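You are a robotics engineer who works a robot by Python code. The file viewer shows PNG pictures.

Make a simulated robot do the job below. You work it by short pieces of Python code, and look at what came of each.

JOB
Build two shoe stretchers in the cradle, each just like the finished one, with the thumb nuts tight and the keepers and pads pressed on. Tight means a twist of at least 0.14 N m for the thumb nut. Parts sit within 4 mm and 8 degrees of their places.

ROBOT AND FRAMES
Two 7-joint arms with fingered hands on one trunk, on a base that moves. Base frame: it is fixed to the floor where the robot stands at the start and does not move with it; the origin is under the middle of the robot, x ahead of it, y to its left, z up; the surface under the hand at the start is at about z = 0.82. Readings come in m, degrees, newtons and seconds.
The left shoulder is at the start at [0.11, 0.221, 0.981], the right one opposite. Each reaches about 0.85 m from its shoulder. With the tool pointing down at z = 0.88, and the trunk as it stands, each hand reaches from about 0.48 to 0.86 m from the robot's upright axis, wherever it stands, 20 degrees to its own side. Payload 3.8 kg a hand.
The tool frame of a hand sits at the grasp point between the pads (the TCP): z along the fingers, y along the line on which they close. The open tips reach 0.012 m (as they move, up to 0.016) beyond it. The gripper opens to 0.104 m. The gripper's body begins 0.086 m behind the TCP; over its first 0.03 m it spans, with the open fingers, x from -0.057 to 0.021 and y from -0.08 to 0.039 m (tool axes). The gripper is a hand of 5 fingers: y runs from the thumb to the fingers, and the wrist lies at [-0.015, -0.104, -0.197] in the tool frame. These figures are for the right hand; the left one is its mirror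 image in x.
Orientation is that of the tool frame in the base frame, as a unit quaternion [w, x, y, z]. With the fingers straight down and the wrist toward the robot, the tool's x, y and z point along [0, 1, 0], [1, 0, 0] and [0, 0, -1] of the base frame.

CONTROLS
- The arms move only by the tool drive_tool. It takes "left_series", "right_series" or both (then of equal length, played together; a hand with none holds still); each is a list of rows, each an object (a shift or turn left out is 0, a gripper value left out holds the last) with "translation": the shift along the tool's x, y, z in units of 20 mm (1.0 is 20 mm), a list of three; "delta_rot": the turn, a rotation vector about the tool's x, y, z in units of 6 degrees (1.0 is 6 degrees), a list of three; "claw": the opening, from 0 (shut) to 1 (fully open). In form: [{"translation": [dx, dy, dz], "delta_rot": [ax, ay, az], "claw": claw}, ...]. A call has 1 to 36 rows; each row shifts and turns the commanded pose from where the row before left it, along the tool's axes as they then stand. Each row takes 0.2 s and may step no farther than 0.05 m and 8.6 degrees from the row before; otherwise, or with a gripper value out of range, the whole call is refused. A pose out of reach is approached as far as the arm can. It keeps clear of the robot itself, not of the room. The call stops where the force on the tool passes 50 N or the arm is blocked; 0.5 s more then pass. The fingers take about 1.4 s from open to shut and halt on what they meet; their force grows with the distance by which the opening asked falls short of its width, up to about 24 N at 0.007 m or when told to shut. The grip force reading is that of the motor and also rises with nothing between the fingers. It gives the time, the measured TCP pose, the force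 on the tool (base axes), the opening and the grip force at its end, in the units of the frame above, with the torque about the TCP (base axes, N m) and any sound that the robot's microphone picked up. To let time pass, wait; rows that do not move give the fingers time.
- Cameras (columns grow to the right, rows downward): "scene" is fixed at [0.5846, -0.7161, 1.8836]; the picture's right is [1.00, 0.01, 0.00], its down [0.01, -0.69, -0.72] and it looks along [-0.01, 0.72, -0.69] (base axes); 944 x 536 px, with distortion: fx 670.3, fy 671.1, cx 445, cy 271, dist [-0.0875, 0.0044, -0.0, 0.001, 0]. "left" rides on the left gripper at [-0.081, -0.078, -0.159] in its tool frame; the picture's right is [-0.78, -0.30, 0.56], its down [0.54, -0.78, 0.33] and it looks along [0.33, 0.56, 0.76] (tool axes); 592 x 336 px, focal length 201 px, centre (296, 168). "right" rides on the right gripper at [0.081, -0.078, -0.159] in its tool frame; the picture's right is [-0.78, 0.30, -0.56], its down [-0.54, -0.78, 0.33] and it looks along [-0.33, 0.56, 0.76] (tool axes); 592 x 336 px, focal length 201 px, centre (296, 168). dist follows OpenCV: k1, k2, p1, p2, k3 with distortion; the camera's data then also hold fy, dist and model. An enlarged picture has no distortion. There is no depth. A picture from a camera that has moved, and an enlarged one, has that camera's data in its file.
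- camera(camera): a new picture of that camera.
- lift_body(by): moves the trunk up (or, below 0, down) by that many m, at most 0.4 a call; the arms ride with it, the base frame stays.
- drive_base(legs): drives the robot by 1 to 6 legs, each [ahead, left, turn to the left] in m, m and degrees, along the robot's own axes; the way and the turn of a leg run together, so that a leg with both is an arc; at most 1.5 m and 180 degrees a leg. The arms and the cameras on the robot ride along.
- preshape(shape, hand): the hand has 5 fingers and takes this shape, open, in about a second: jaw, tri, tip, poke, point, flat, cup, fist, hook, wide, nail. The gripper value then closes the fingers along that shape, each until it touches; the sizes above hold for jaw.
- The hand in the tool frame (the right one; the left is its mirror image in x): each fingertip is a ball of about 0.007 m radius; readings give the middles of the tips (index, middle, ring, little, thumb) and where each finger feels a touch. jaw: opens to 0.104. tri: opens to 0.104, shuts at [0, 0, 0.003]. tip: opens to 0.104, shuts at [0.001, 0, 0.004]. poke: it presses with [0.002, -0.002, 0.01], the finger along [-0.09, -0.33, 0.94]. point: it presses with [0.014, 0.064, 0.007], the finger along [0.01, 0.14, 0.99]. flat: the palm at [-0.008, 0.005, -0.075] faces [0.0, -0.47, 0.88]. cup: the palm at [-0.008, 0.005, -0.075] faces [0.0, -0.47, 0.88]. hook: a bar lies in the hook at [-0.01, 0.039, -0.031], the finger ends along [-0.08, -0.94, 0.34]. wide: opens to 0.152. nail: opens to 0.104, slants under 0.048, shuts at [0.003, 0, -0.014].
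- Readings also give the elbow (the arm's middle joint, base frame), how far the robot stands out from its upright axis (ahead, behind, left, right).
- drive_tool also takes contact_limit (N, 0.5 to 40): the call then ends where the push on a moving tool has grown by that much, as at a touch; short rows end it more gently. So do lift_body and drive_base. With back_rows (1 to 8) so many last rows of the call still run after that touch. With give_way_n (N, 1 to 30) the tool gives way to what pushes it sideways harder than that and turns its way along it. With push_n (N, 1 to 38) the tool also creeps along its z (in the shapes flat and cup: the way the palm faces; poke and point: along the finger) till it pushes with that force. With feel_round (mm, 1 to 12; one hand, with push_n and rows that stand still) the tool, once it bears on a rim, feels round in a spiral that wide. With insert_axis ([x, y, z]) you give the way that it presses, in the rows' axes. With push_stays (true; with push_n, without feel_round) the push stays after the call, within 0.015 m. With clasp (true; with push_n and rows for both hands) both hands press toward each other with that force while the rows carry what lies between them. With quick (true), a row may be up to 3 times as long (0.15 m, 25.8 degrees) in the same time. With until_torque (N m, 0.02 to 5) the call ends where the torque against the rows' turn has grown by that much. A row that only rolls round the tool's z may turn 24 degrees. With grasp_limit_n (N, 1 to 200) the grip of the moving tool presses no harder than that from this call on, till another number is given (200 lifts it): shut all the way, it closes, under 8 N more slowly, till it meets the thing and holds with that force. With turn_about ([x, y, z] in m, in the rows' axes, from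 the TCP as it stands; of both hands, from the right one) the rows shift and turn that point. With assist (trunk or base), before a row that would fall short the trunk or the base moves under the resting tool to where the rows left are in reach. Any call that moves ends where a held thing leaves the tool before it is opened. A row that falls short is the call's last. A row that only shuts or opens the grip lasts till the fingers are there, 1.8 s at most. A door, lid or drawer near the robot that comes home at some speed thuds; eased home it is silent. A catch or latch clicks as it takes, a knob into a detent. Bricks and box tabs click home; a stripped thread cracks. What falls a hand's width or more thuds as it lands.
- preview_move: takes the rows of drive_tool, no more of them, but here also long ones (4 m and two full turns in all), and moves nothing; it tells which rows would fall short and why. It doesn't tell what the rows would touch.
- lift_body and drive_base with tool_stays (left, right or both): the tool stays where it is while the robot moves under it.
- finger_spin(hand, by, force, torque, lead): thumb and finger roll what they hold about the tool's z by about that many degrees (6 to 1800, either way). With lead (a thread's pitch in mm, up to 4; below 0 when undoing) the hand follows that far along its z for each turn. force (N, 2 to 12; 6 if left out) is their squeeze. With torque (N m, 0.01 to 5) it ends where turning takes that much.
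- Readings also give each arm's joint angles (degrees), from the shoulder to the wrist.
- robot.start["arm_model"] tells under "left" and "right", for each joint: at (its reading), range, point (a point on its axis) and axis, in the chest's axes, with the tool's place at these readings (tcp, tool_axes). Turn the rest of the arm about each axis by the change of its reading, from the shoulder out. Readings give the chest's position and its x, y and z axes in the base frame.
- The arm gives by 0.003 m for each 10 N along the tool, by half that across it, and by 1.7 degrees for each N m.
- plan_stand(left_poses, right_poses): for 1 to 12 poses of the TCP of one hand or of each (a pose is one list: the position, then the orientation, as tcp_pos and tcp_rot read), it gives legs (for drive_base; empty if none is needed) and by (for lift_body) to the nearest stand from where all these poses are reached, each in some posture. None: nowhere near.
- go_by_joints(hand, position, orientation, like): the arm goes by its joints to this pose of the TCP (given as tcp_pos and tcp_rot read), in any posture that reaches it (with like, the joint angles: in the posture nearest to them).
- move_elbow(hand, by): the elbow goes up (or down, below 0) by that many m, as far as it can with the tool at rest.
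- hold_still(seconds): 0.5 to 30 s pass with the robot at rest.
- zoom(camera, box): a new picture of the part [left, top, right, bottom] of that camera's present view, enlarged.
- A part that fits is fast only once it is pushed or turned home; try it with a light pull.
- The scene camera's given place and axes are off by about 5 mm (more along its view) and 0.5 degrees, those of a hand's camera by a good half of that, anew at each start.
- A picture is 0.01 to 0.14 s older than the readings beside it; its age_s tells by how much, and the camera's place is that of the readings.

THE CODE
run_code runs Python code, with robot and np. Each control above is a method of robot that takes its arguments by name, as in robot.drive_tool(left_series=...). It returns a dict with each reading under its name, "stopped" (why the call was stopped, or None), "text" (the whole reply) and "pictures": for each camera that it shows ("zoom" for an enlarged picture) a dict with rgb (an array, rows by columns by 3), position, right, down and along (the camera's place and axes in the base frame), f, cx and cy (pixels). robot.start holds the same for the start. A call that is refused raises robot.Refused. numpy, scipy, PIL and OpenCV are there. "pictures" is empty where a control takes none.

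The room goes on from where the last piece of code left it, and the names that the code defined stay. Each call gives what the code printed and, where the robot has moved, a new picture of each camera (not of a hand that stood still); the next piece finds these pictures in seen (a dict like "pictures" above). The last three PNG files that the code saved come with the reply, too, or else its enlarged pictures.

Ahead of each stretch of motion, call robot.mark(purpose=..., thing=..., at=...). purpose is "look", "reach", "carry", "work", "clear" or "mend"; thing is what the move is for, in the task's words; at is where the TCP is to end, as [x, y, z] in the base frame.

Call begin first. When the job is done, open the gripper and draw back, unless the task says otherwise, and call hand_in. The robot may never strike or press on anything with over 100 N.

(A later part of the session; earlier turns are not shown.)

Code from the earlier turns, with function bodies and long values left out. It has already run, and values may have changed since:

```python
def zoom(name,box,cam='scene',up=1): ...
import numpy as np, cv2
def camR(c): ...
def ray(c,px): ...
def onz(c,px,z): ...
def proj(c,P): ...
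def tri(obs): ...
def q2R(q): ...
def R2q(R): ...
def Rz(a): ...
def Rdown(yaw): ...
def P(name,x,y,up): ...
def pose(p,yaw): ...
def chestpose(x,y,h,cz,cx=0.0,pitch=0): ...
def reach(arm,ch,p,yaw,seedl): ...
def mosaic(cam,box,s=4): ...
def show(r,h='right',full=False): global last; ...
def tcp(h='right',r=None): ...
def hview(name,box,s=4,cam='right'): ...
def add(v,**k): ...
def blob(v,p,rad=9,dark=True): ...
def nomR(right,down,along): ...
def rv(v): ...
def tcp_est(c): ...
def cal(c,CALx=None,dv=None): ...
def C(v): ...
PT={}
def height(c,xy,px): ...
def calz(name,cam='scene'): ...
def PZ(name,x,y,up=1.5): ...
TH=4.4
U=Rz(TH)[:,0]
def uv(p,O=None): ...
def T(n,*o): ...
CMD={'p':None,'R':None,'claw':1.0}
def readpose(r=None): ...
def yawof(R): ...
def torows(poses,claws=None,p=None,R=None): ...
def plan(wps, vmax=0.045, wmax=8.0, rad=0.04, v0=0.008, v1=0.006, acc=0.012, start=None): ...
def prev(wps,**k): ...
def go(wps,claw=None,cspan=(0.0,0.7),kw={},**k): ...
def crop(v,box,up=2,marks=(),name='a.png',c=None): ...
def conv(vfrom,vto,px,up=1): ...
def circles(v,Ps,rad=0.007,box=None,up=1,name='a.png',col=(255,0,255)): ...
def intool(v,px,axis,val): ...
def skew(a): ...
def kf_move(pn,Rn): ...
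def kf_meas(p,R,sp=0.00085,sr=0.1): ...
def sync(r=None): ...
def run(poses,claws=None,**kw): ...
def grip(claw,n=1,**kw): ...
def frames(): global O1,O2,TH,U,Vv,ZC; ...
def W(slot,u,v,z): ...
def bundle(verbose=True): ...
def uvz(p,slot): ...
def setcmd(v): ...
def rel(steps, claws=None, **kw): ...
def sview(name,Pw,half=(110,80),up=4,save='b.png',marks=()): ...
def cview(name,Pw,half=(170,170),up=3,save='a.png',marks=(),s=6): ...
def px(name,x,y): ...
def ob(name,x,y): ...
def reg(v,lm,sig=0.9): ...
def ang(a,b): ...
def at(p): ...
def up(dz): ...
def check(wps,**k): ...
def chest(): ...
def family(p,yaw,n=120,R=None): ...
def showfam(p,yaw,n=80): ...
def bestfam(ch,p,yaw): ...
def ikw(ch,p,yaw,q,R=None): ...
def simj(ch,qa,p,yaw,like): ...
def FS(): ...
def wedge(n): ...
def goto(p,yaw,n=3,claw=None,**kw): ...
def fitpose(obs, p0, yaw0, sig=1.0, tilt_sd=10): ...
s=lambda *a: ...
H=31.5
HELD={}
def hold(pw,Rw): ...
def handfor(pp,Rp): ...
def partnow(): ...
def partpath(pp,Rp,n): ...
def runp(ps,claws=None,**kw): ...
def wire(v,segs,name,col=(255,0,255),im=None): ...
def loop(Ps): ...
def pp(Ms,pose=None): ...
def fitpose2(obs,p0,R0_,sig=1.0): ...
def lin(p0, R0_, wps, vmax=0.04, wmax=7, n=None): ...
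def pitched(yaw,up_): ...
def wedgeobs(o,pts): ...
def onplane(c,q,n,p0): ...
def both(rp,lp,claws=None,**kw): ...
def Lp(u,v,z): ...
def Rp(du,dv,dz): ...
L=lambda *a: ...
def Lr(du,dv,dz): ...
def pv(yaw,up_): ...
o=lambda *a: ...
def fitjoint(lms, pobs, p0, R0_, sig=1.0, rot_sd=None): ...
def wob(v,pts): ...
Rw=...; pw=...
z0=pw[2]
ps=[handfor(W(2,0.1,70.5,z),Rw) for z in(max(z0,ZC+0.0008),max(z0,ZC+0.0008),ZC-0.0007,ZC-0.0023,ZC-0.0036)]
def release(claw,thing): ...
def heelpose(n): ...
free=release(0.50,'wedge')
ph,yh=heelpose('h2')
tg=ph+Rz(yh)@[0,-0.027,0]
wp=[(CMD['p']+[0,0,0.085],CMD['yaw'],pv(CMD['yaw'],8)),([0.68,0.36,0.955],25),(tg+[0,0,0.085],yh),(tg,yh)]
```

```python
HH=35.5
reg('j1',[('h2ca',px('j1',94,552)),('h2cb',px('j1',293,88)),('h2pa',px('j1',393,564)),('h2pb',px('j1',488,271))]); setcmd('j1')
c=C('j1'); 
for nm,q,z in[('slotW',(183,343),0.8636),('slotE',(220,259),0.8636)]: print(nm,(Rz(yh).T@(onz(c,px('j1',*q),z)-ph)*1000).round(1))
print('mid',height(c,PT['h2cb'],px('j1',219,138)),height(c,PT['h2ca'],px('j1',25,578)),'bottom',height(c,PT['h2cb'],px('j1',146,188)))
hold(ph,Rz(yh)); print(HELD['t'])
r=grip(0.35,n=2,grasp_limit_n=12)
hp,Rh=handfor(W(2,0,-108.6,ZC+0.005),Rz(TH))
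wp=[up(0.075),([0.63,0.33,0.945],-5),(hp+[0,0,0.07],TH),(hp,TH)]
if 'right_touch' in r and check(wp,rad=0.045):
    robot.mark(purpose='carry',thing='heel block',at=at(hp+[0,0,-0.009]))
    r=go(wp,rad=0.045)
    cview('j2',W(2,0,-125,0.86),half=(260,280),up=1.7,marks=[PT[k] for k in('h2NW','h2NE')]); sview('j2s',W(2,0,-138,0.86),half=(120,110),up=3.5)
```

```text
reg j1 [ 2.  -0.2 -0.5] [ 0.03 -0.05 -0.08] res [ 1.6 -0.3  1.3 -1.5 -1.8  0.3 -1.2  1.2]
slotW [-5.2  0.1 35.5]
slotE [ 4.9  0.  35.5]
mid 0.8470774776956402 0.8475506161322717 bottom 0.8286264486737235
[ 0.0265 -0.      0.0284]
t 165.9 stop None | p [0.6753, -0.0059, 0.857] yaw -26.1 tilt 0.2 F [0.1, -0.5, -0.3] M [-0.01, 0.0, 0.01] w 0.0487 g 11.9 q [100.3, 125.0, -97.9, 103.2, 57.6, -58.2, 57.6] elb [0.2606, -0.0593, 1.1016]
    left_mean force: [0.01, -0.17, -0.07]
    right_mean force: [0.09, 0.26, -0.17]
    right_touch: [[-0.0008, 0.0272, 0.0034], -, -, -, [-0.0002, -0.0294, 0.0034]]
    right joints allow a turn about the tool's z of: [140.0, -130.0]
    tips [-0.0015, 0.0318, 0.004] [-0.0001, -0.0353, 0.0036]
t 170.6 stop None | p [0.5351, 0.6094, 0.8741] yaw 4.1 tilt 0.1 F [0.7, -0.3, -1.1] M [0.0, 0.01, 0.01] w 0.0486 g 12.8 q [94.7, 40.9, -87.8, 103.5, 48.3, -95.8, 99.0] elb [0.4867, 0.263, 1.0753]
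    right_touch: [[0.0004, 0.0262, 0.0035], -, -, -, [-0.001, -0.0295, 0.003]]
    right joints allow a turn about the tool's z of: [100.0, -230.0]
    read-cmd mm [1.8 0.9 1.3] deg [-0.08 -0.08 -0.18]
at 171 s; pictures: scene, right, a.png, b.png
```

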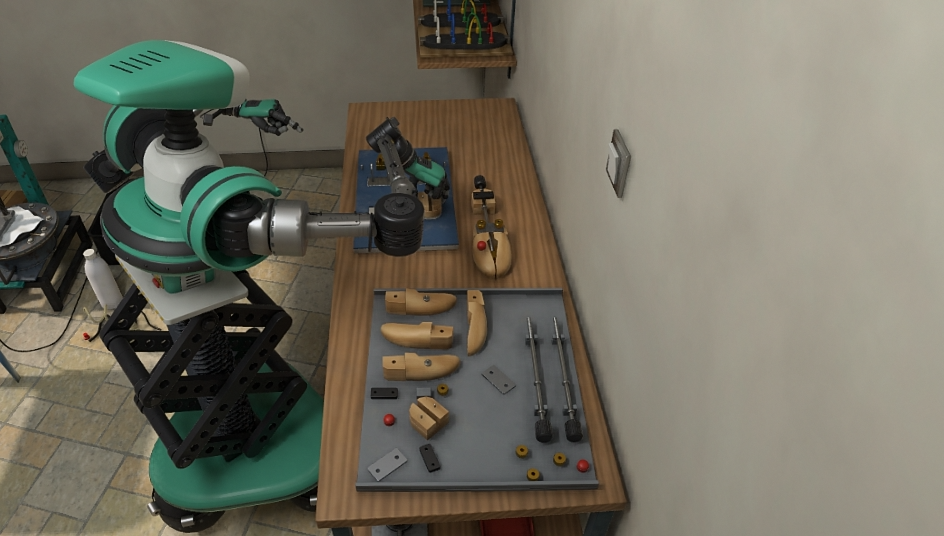

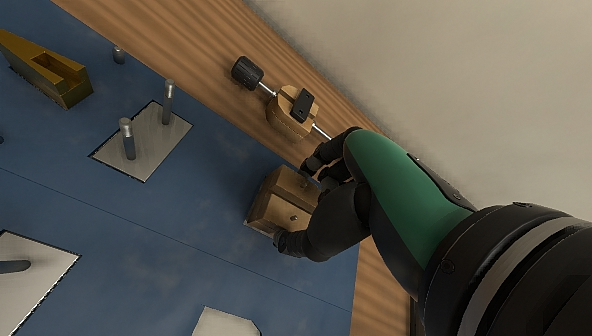

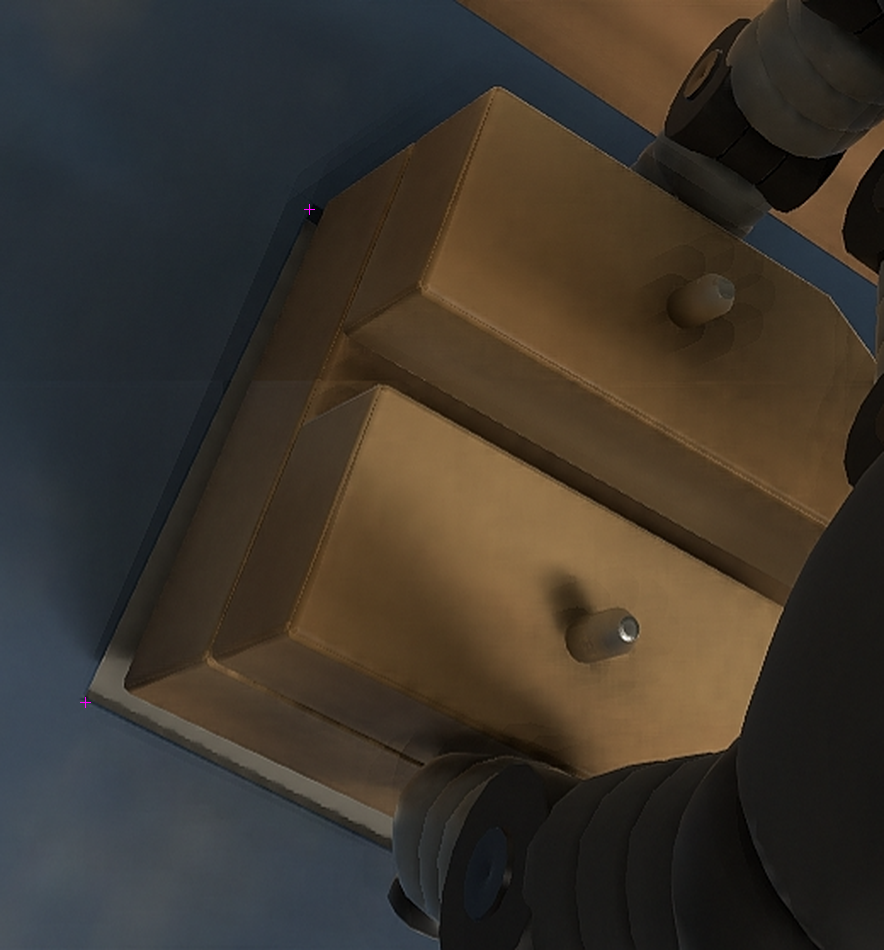

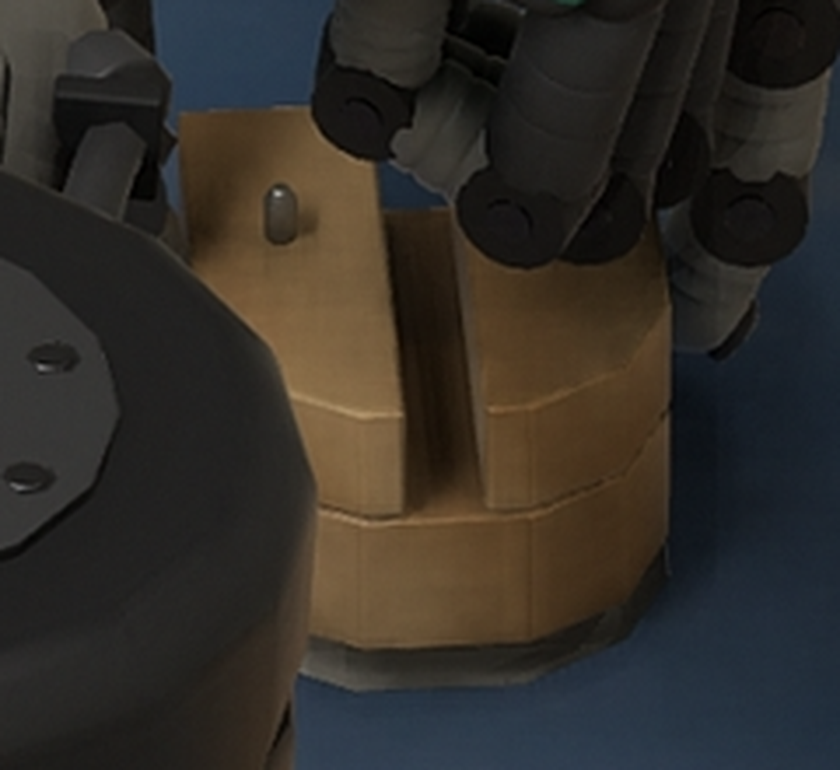

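```python
HM=[(-27.7,0,HH),(27.7,0,HH),(-5.1,0,HH),(5.1,0,HH),(-27.7,0,19),(27.7,0,19),(-27.7,0,0),(27.7,0,0),(-17,-25.7,42.3),(17,-25.7,42.3)]
def mob(v,M,pts): return [(v,m,q) for m,q in zip(M,pts) if q]
pw,Rw=fitjoint([('j2','h2NW',(87,696)),('j2','h2NE',(312,201))],mob('j2',HM,[(291,630),(497,87),(381,385),(424,288),(211,659),(414,143),(124,689),(326,205),(627,628),(726,289)])+[('j2s',HM[0],(180,112)),('j2s',HM[8],(280,188))],W(2,0,-108.6,ZC+0.005),Rz(TH))
print(uvz(pw,2),uvz(PT['h2NW'],2),uvz(PT['h2NE'],2))
for q in[(358,647),(530,642)]: print('rear',uvz(onz(*ob('j2s',*q),pw[2]),2))
for q in[(358,691),(530,682)]: print('pocket rear',uvz(onz(*ob('j2s',*q),ZC),2))
```

```text
res [0.6 1.4 0.4 0.7 1.9 1.9 2.1 0.9 0.6 1.7 1.1 1.8 0.8 1. ] sd [0.2 0.2 0.3] [0.2 0.2 0.2] dv [array([-0.6, -0.2, -0.2])] rot [-0.1  0.7  1.5]
[  -0.7 -108.4    5.3] [ -28.9 -107.8   -0. ] [  28.6 -107.2   -0. ]
rear [  -9.4 -167.7    5.3]
rear [  11.  -168.     5.3]
pocket rear [  -9.6 -169.4    0. ]
pocket rear [  10.9 -169.     0. ]
at 171 s; pictures: none, as the robot has not moved
```

```python
setcmd('j2'); hold(pw,Rw)
r=runp(partpath(W(2,-0.15,-108.6,ZC+0.0012),Rz(TH+0.2),3))
cview('j3',W(2,0,-115,0.848),half=(130,200),up=2.2,marks=[PT[k] for k in('h2NW','h2NE')]); sview('j3s',W(2,0,-138,0.86),half=(120,110),up=3.2,marks=pp([HM[0],HM[8]]))
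```

```text
t 171.5 stop None | p [0.5347, 0.6098, 0.8691] yaw 2.4 tilt 0.5 F [0.0, -0.1, -0.4] M [-0.02, 0.0, -0.01] w 0.0486 g 12.0 q [94.2, 40.3, -88.1, 103.4, 47.5, -96.7, 100.8] elb [0.4873, 0.2642, 1.0786]
    right_touch: [[0.0009, 0.0269, 0.0037], -, -, -, [0.0011, -0.0289, 0.0039]]
    right joints allow a turn about the tool's z of: [100.0, -230.0]
    read-cmd mm [ 0.4  1.  -0.8] deg [-0.06  0.28 -0.26]
at 172 s; pictures: scene, right, a.png, b.png
```

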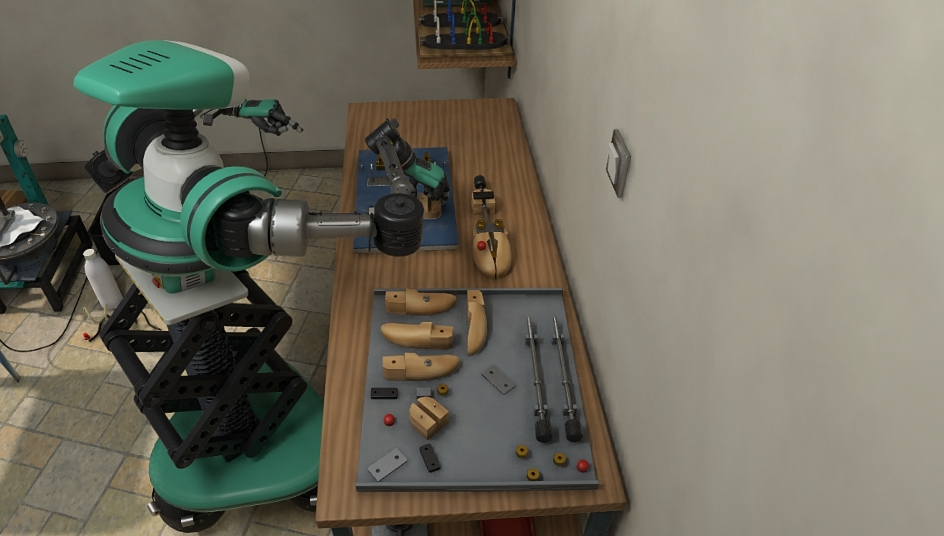

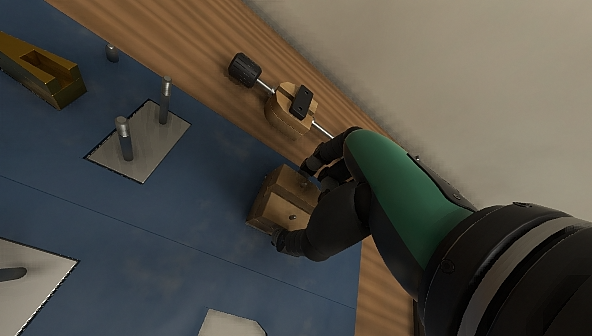

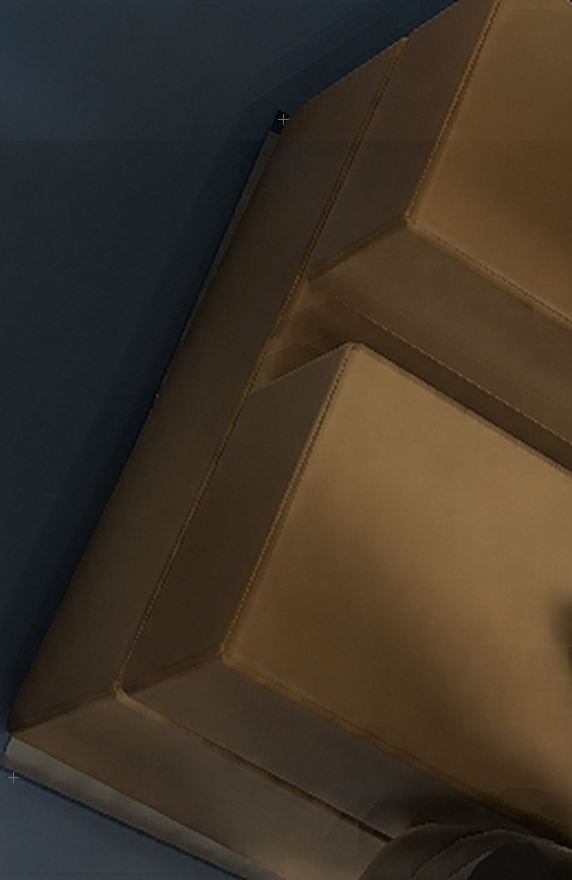

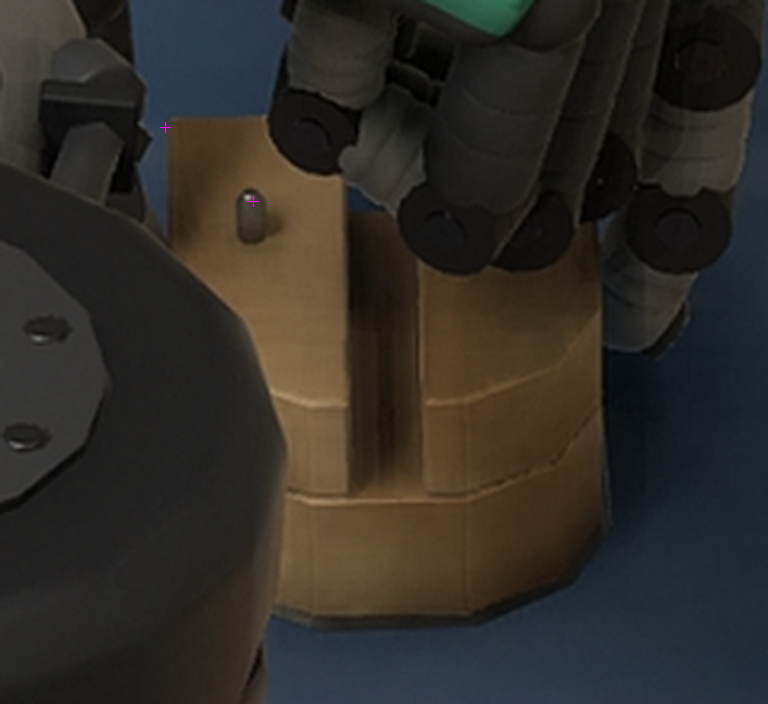

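```python
pw,Rw=fitjoint([('j3','h2NW',(-1,768)),('j3','h2NE',(278,109))],mob('j3',HM,[(222,655),None,(356,343),(412,218),(119,689),(405,39),(8,731),(290,112)])+[('j3s',HM[0],(168,118)),('j3s',HM[8],(249,193)),('j3s',(-10.2,-59.5,0),(313,616)),('j3s',(10.2,-59.5,0),(469,614))],W(2,0,-108.6,ZC+0.001),Rz(TH))
print(uvz(pw,2),uvz(pw+Rw@[0,-0.03,0],2)); setcmd('j3'); hold(pw,Rw)
def seat(target,Rt,zs,gain=0.8):
    p0,R0_=partnow(); w=cv2.Rodrigues(Rt@R0_.T)[0].ravel(); q=p0+(target-p0)*gain
    return runp([handfor(np.r_[q[:2],z],rv(w*gain)@R0_) for z in zs])
r=seat(W(2,-0.15,-108.6,0),Rz(TH+0.2),[ZC+0.0012,ZC+0.001,ZC-0.0006,ZC-0.0023,ZC-0.0037])
cview('j4',W(2,0,-115,0.848),half=(150,220),up=1.3); sview('j4s',W(2,0,-138,0.86),half=(120,110),up=2.2,marks=[W(2,-27.85,-108.6,ZC-0.004+0.0355)])
```

```text
res [1.9 1.5 1.6 0.3 1.2 2.4 0.6 0.8 1.4 0.7 1.5 0.5 0.8] sd [0.1 0.2 0.2] [0.2 0.2 0.2] dv [array([-0.4, -0.9,  0.2])] rot [ 0.7  0.  -1.8]
[   0.8 -107.5    1.4] [  -0.2 -137.4    1. ]
t 172.8 stop None | p [0.5346, 0.6083, 0.866] yaw 4.3 tilt 0.6 F [-0.9, -0.4, 1.1] M [-0.01, 0.02, 0.0] w 0.0483 g 12.6 q [93.8, 40.8, -88.3, 103.7, 47.0, -95.4, 99.3] elb [0.4863, 0.2613, 1.0736]
    right_touch: [[0.001, 0.0272, 0.0042], -, -, -, [0.0016, -0.0284, 0.0032]]
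    right joints allow a turn about the tool's z of: [100.0, -230.0]
    read-cmd mm [0.2 0.3 1.4] deg [ 0.3  -0.06  0.19]
at 173 s; pictures: scene, right, a.png, b.png
```

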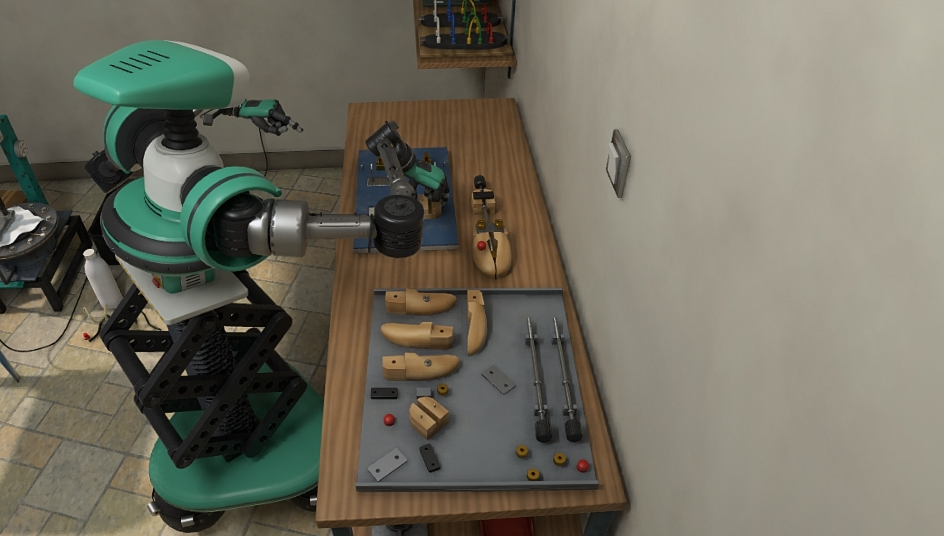

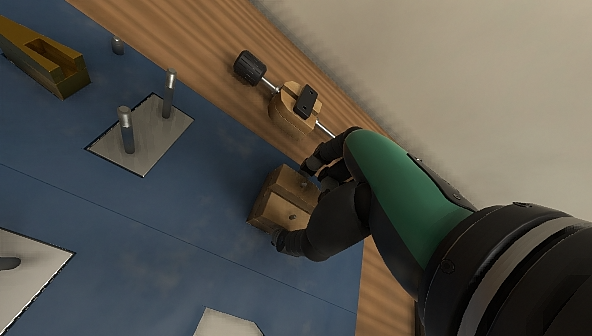

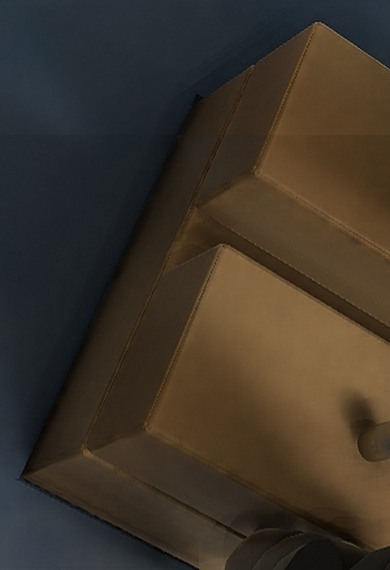

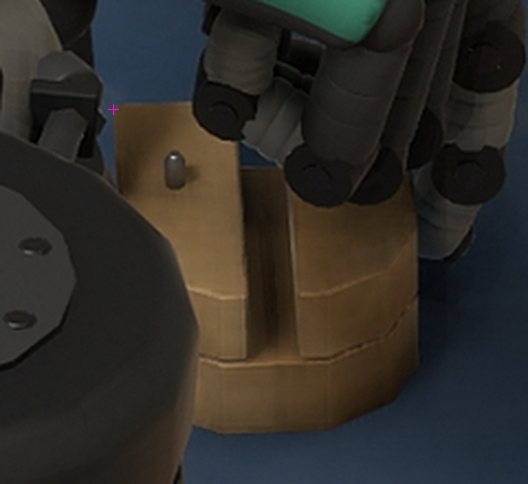

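```python
free=release(0.66,'heel block')
ph,yh=heelpose('h1'); tg=ph+Rz(yh)@[0,-0.027,0]; tg[2]=0.8595
wp=[up(0.07),([0.66,0.3,0.945],-55),(tg+[0,0,0.08],yh),(tg,yh)]
if free and check(wp,rad=0.04):
    robot.mark(purpose='reach',thing='heel block',at=at(tg))
    r=go(wp,rad=0.04,claw=0.72,cspan=(0.25,0.6))
    cview('k1',tg,half=(260,280),up=1.3,marks=[PT['h1'+k] for k in('ca','cb','pa','pb')])
    sview('k1s',W(2,0,-138,0.86),half=(120,110),up=2.5,marks=[W(2,s_*27.7-0.15,-108.6,ZC-0.004+0.0355) for s_ in(-1,1)]+[W(2,s_*17-0.15,-134.3,ZC-0.004+0.0423) for s_ in(-1,1)])
```

```text
t 174.3 stop None | p [0.5343, 0.6091, 0.8647] yaw 4.4 tilt 0.8 F [-0.3, 0.0, -0.1] M [-0.01, -0.01, -0.01] w 0.0705 g 0.1 q [93.7, 40.8, -88.4, 103.7, 46.9, -95.4, 99.4] elb [0.4848, 0.2634, 1.0757]
    left_mean force: [-0.08, 0.17, 0.08]
    right_mean force: [-0.04, -0.12, 0.29]
    right joints allow a turn about the tool's z of: [100.0, -230.0]
-133.8964688085824 -134.20810750318296 0.05539013797099421 [-0.0001 -0.0259  0.0067]
t 177.7 stop None | p [0.6402, 0.2405, 0.9449] yaw -70.1 tilt 0.3 F [0.7, -0.2, -0.4] M [-0.01, -0.01, -0.04] w 0.0753 g 0.0 q [156.5, 83.1, -142.7, 109.2, 67.9, -115.8, 128.7] elb [0.4262, 0.0495, 1.1328]
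    right hand out of reach, approached as far as the arm can: row 13 (row 13: joint 3, 6 at its end (1 is at the shoulder); short by 0.016 m and 4.0 degrees)
    right joints allow a turn about the tool's z of: [0.0, -260.0]
    read-cmd mm [ 94.  254.7  85.4] deg [-0.14 -0.34 63.82]
    FELL SHORT
at 178 s; pictures: scene, right, a.png, b.png
```

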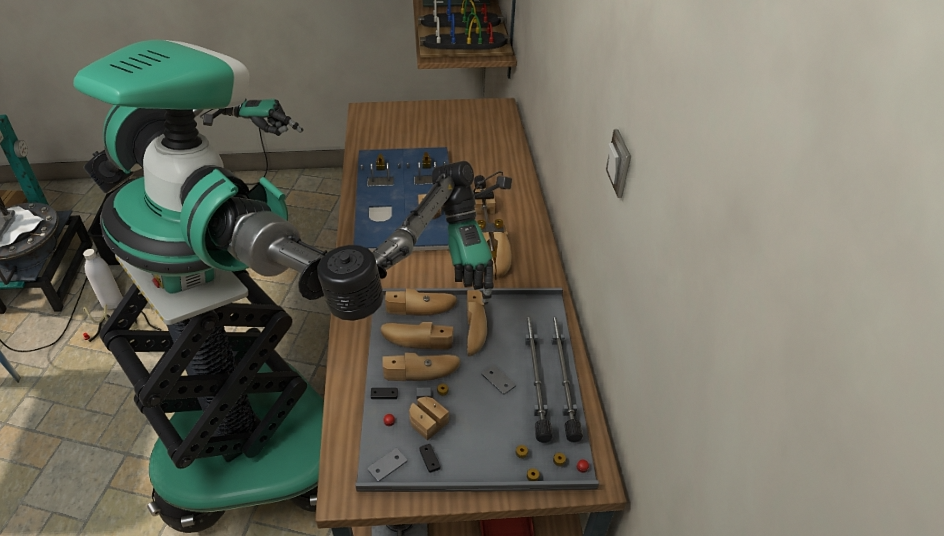

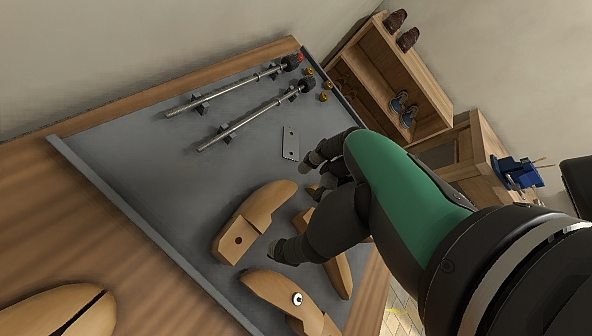

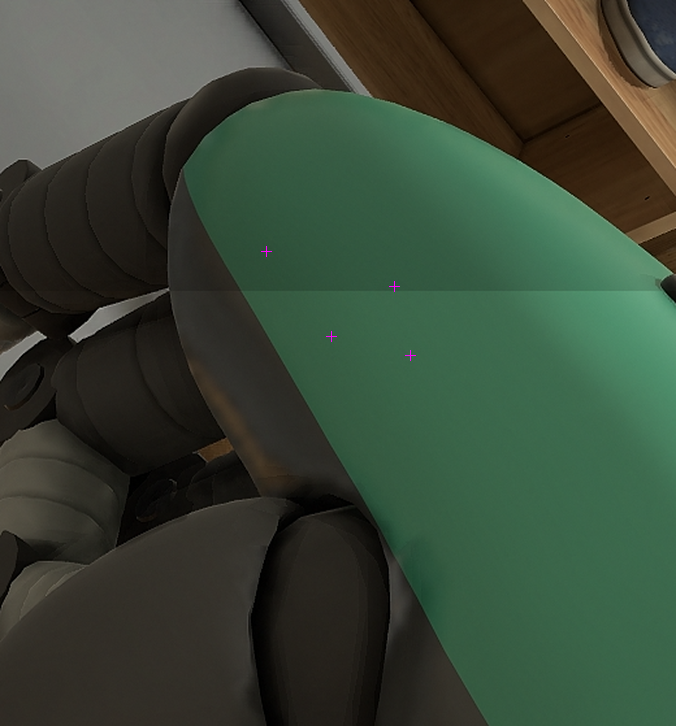

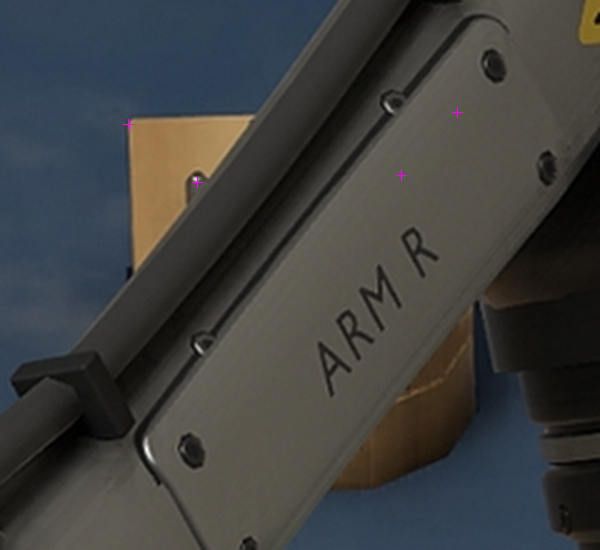

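```python
r=robot.lift_body(by=0.11,tool_stays='right'); show(r); print(r['chest position'],r['chest axes'][0],r['left_tcp_pos']); sync(); CMD['yaw']=yawof(CMD['R'])
ch=chest()
for k,v in dict(H1=(0.546,-0.014,0.86,-134),H1p=(0.546,-0.014,0.86,46),A=(0.64,0.268,0.86,180),B=(0.556,0.183,0.86,90),C=(0.492,0.10,0.86,-90),D=(0.484,0.28,0.86,-90),s2=(0.545,0.755,0.92,4),s2l=(0.545,0.755,0.87,4),h1=(0.408,0.60,0.87,4),sp=(0.81,0.08,0.85,0)).items():
    b=bestfam(ch,v[:3],v[3]); print(k,None if b is None else (round(b[0]),np.degrees(b[1]).round()))
wp=[([0.63,0.10,0.94],-85),(tg+[0,0,0.06],yh),(tg,yh)]; print(check(wp,rad=0.04))
```

```text
t 180.1 stop None | p [0.6387, 0.2396, 0.9437] yaw -70.1 tilt 0.3 F [0.0, 1.1, 1.1] M [0.0, 0.01, 0.0] w 0.0753 g 0.1 q [129.9, 70.7, -146.5, 99.8, 71.9, -93.7, 138.6] elb [0.4323, 0.0734, 1.2666]
[-0.0089, 0.3408, 1.2243] [0.7408, 0.6681, -0.0694] [0.1338, 0.8389, 1.0176]
H1 (9, array([  99.,  103., -121.,   88.,   79.,  -99.,  163.]))
H1p (18, array([  83.,  129., -116.,   94.,  141.,  -35.,  -76.]))
A (15, array([  86.,   52., -118.,   39.,  130., -100., -157.]))
B (27, array([  98.,  109., -120.,   98.,  126.,  -50.,  -81.]))
C (16, array([  98.,  106., -124.,  123.,   56.,  -99.,  156.]))
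D None
s2 (22, array([  89.,   -1., -105.,   38.,   60.,  -72.,   88.]))
s2l (17, array([  83.,   -6., -106.,   28.,   59.,  -66.,   86.]))
h1 (26, array([  90.,   27., -111.,  104.,   48.,  -89.,  125.]))
sp (27, array([  87.,   80., -120.,   53.,   99.,  -25.,   21.]))
True
at 180 s; pictures: scene, left
```

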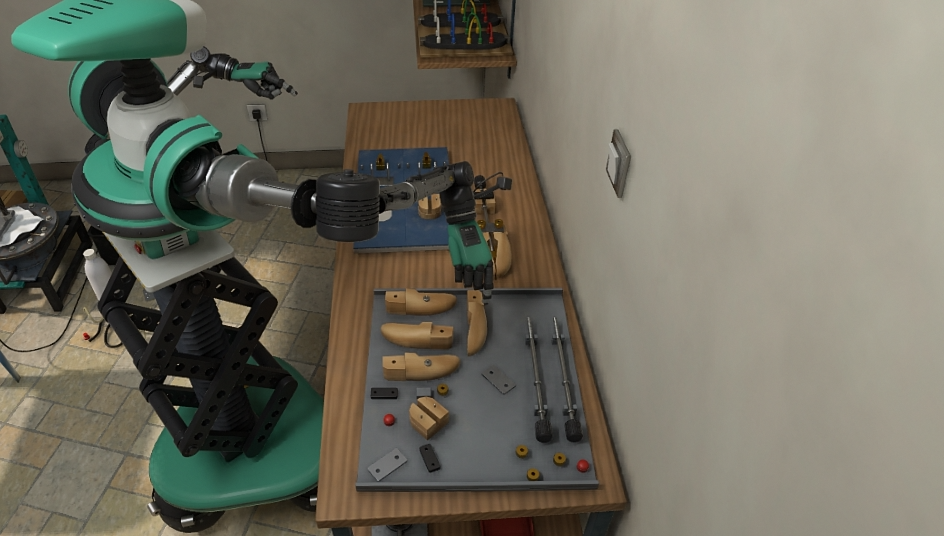

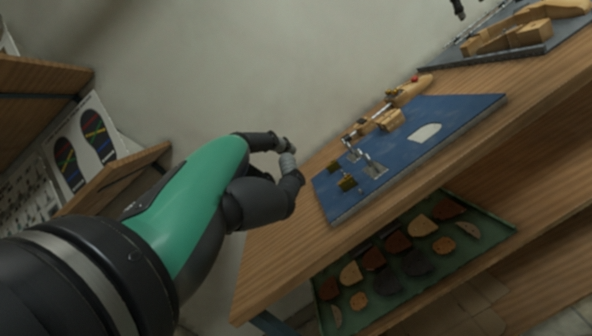

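```python
r=robot.move_elbow(hand='right',by=-0.06); show(r); sync()
if check(wp,rad=0.04):
    r=go(wp,rad=0.04,claw=0.72)
    if not r['stopped']:
        cview('k1',tg,half=(260,280),up=1.3,marks=[PT['h1'+k] for k in('ca','cb','pa','pb')])
        sview('k1s',W(2,0,-138,0.86),half=(120,110),up=3,marks=[W(2,s_*27.7-0.15,-108.6,ZC-0.004+0.0355) for s_ in(-1,1)]+[W(2,s_*17-0.15,-134.3,ZC-0.004+0.0423) for s_ in(-1,1)]+[W(2,s_*5.1-0.15,-168.1,ZC-0.004+0.0355) for s_ in(-1,1)])
```

```text
t 181.7 stop None | p [0.6393, 0.2389, 0.944] yaw -70.1 tilt 0.3 F [0.3, 0.4, -0.1] M [0.0, -0.02, 0.02] w 0.0753 g 0.1 q [92.1, 77.8, -101.1, 99.8, 60.8, -103.6, 134.2] elb [0.4234, 0.057, 1.2129]
t 185.0 stop None | p [0.5459, -0.0127, 0.8576] yaw -134.3 tilt 0.3 F [-0.5, 0.5, 0.4] M [0.0, -0.02, 0.0] w 0.0764 g 0.2 q [82.4, 101.4, -109.0, 88.2, 82.9, -95.2, 164.1] elb [0.3413, -0.0319, 1.2183]
    right joints allow a turn about the tool's z of: [10.0, -360.0]
    read-cmd mm [-0.3  1.5 -1.9] deg [ 0.26  0.02 -0.41]
at 185 s; pictures: scene, right, a.png, b.png
```

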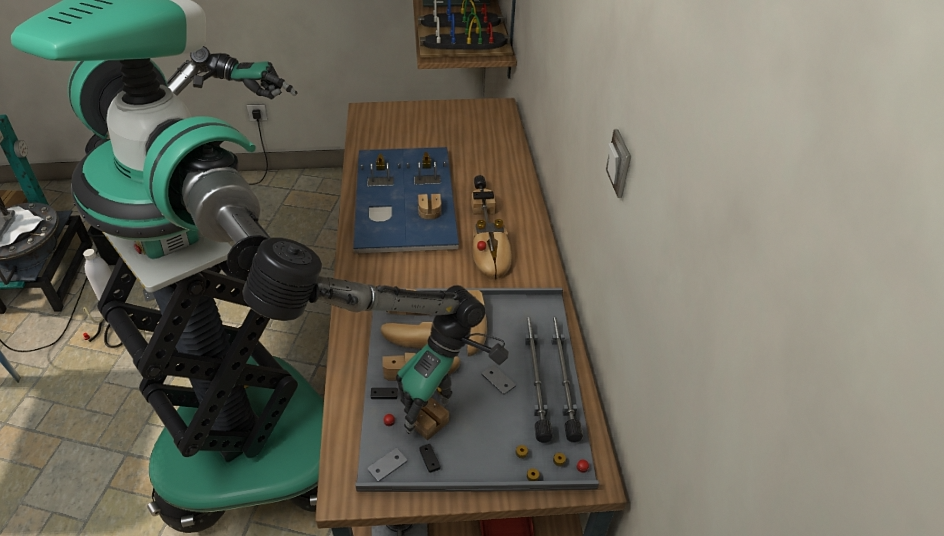

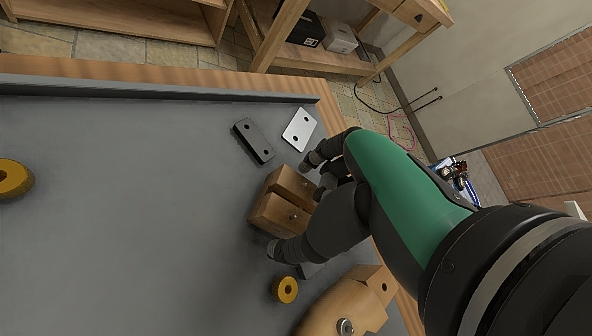

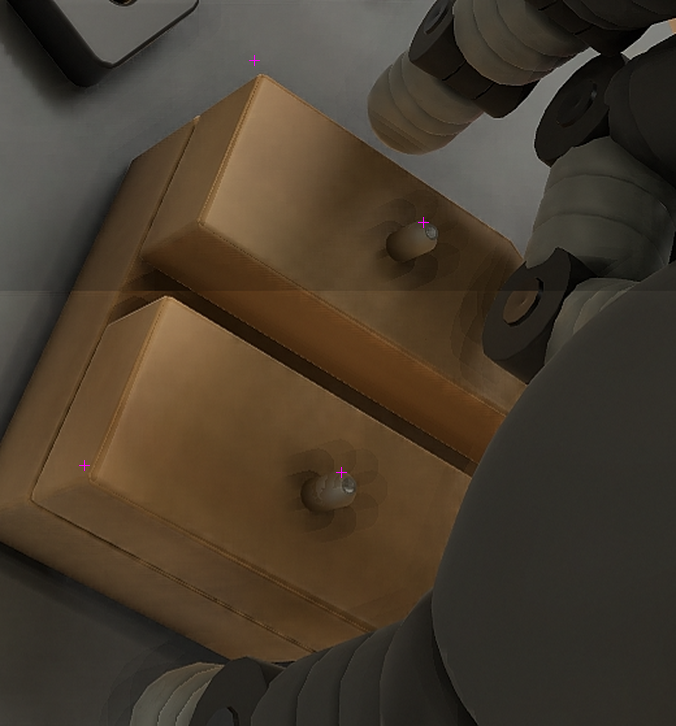

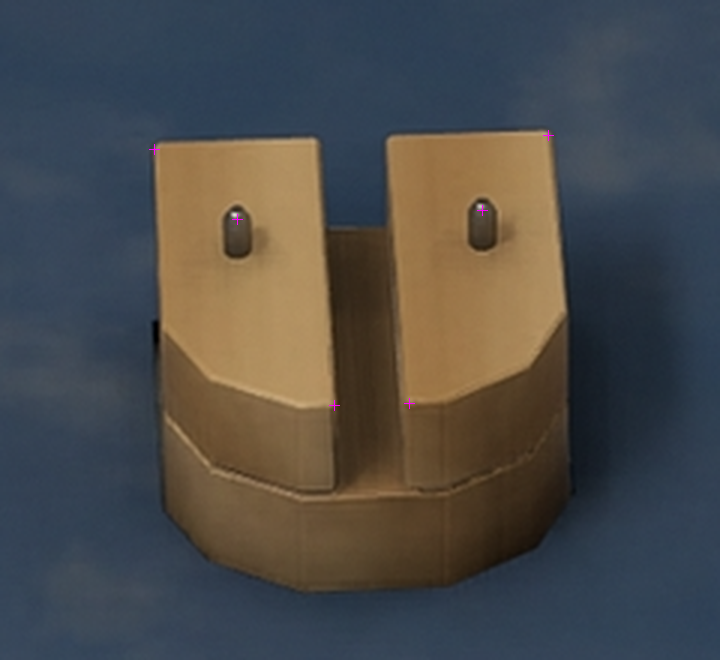

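```python
reg('k1',[('h1ca',px('k1',91,478)),('h1cb',px('k1',262,73)),('h1pa',px('k1',349,486)),('h1pb',px('k1',431,232))]); setcmd('k1')
hold(ph,Rz(yh)); print(HELD['t'])
r=grip(0.35,n=2,grasp_limit_n=12)
PT['h1NW']=PT['h2NW']-U*0.1252; PT['h1NE']=PT['h2NE']-U*0.1252
hp,Rh=handfor(W(1,-0.15,-108.6,ZC+0.0045),Rz(TH))
wp=[(CMD['p']+[0.005,0,0.075],-125),([0.64,0.10,0.94],-60),([0.60,0.36,0.945],-10),(hp+[0,0,0.07],TH),(hp,TH)]
if 'right_touch' in r and check(wp,rad=0.045):
    robot.mark(purpose='carry',thing='heel block',at=at(hp+[0,0,-0.009]))
    r=go(wp,rad=0.045)
    if not r['stopped']: cview('k2',W(1,0,-125,0.86),half=(260,280),up=1.7,marks=[PT[k] for k in('h1NW','h1NE')]); sview('k2s',W(1,0,-138,0.86),half=(120,110),up=3.5)
```

```text
reg k1 [ 0.4 -1.6 -0.1] [-0.   -0.02  0.04] res [ 0.6  0.5 -0.2 -1.6  0.1 -0.6 -0.7  1.2]
[ 0.0268 -0.0002  0.03  ]
t 186.5 stop None | p [0.546, -0.0128, 0.858] yaw -134.3 tilt 0.3 F [0.1, 0.3, 0.6] M [-0.02, 0.02, 0.01] w 0.0497 g 12.4 q [82.4, 101.5, -108.9, 88.2, 82.9, -95.2, 164.0] elb [0.3404, -0.0331, 1.2177]
    left_mean force: [0.12, 0.04, -0.11]
    right_mean force: [0.11, -0.02, 0.11]
    right_touch: [[-0.0005, 0.0269, 0.0046], -, -, -, [0.0006, -0.0283, 0.0032]]
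    right joints allow a turn about the tool's z of: [10.0, -360.0]
    tips [-0.0009, 0.0323, 0.0047] [0.0008, -0.0334, 0.003]
t 192.6 stop None | p [0.4061, 0.5995, 0.8719] yaw 4.7 tilt 0.2 F [-0.3, -1.0, -1.1] M [0.01, 0.0, -0.02] w 0.0499 g 12.5 q [78.8, 30.0, -99.1, 105.8, 39.7, -95.2, 118.1] elb [0.4407, 0.2864, 1.1481]
    right_touch: [[0.0015, 0.0282, 0.0044], -, -, -, [0.0009, -0.0281, 0.0031]]
    right joints allow a turn about the tool's z of: [70.0, -90.0]
    read-cmd mm [-2.2  0.4 -2.2] deg [-0.01  0.16  0.46]
at 193 s; pictures: scene, right, a.png, b.png
```

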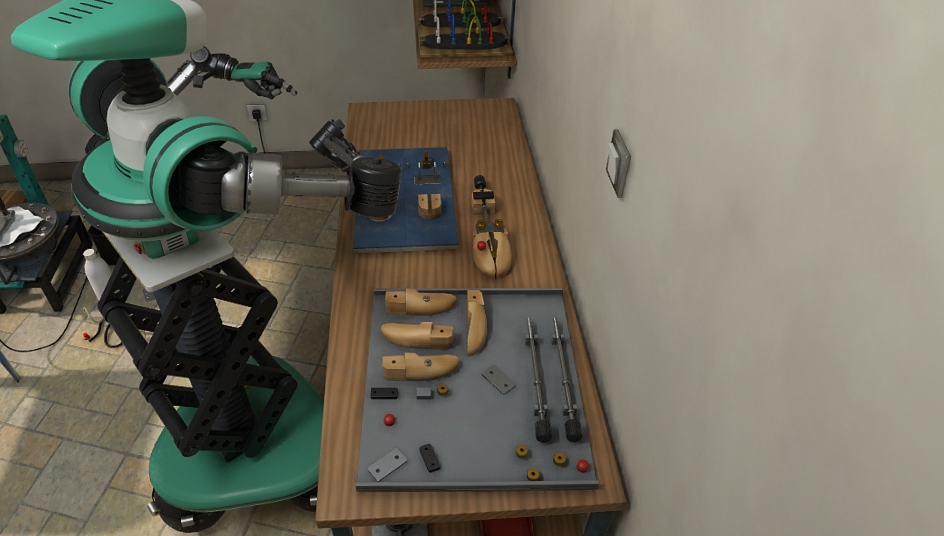

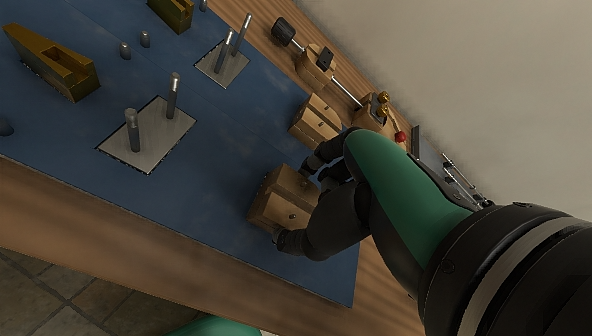

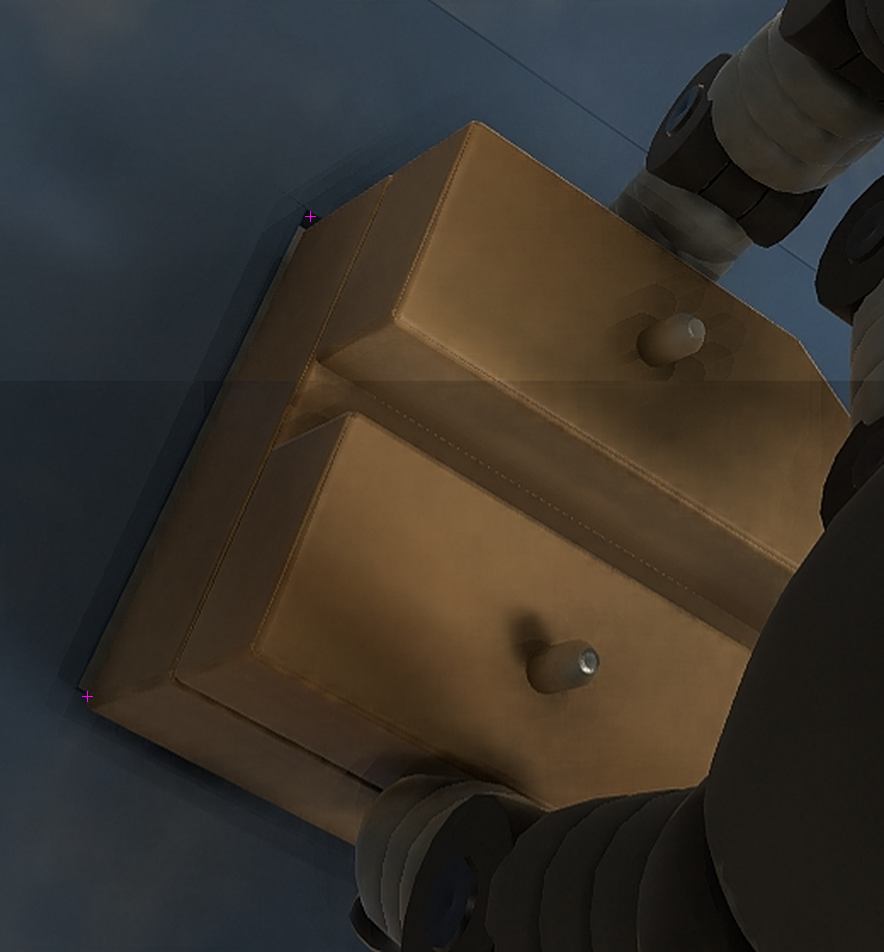

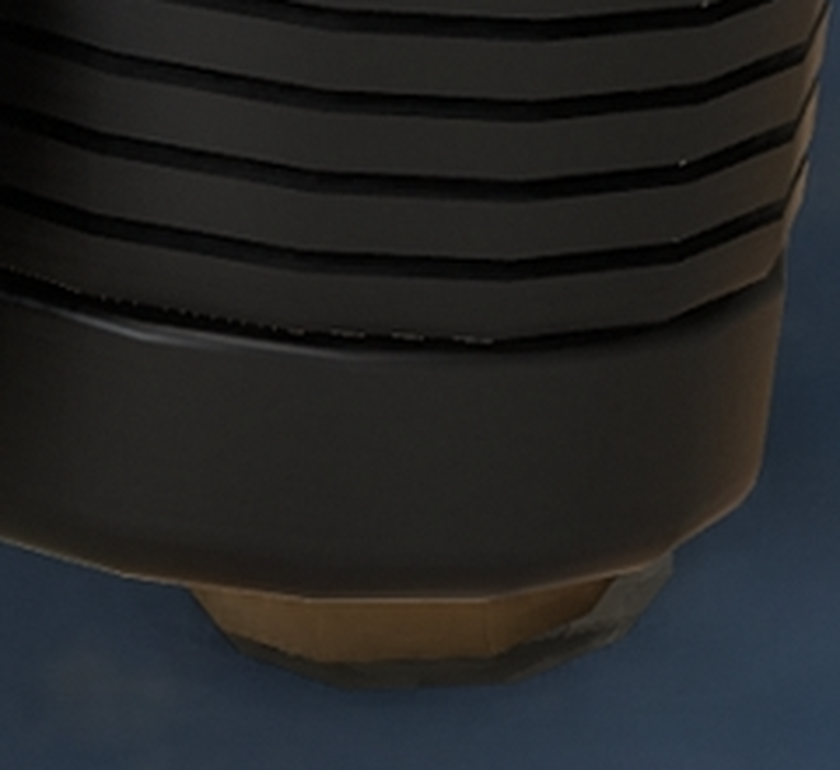

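```python
pw,Rw=fitjoint([('k2','h1NW',(77,687)),('k2','h1NE',(308,208))],mob('k2',HM,[(254,651),(474,121),(351,412),(395,315),(175,679),(391,175),(91,709),(305,229),(588,662),(696,326)])+[('k2s',(-10.2,-59.5,0),(318,663)),('k2s',(10.2,-59.5,0),(489,657))],W(1,0,-108.6,ZC+0.004),Rz(TH))
print(uvz(pw,1),uvz(pw+Rw@[0,-0.03,0],1)); setcmd('k2'); hold(pw,Rw)
r=seat(W(1,-0.15,-108.6,0),Rz(TH+0.2),[pw[2],ZC+0.0018,ZC+0.0012])
cview('k3',W(1,0,-115,0.848),half=(150,200),up=2.2,marks=[PT[k] for k in('h1NW','h1NE')]); sview('k3s',W(1,0,-165,0.84),half=(100,45),up=4,marks=pp([(-10.2,-59.5,0),(10.2,-59.5,0)]))
```

```text
res [2.  1.7 0.7 1.6 1.5 0.6 2.3 0.2 0.9 2.1 1.8 1.3 1.3 1.8] sd [0.2 0.2 0.3] [0.2 0.2 0.1] dv [array([-0.5, -1. ,  0.2])] rot [0.4 0.  1. ]
[  -3.6 -108.1    3.4] [  -3.1 -138.1    3.1]
t 193.3 stop None | p [0.4076, 0.5989, 0.8719] yaw 3.8 tilt 0.5 F [-0.1, -0.4, -0.1] M [-0.02, 0.0, -0.03] w 0.0499 g 11.8 q [78.7, 29.6, -98.9, 104.8, 40.1, -95.7, 118.0] elb [0.4417, 0.2883, 1.146]
    right_touch: [[0.0009, 0.028, 0.0044], -, -, -, [0.0004, -0.0284, 0.0031]]
    right joints allow a turn about the tool's z of: [70.0, -90.0]
    read-cmd mm [-0.   0.2  1.4] deg [-0.17 -0.15 -0.29]
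at 193 s; pictures: scene, a.png, b.png
```

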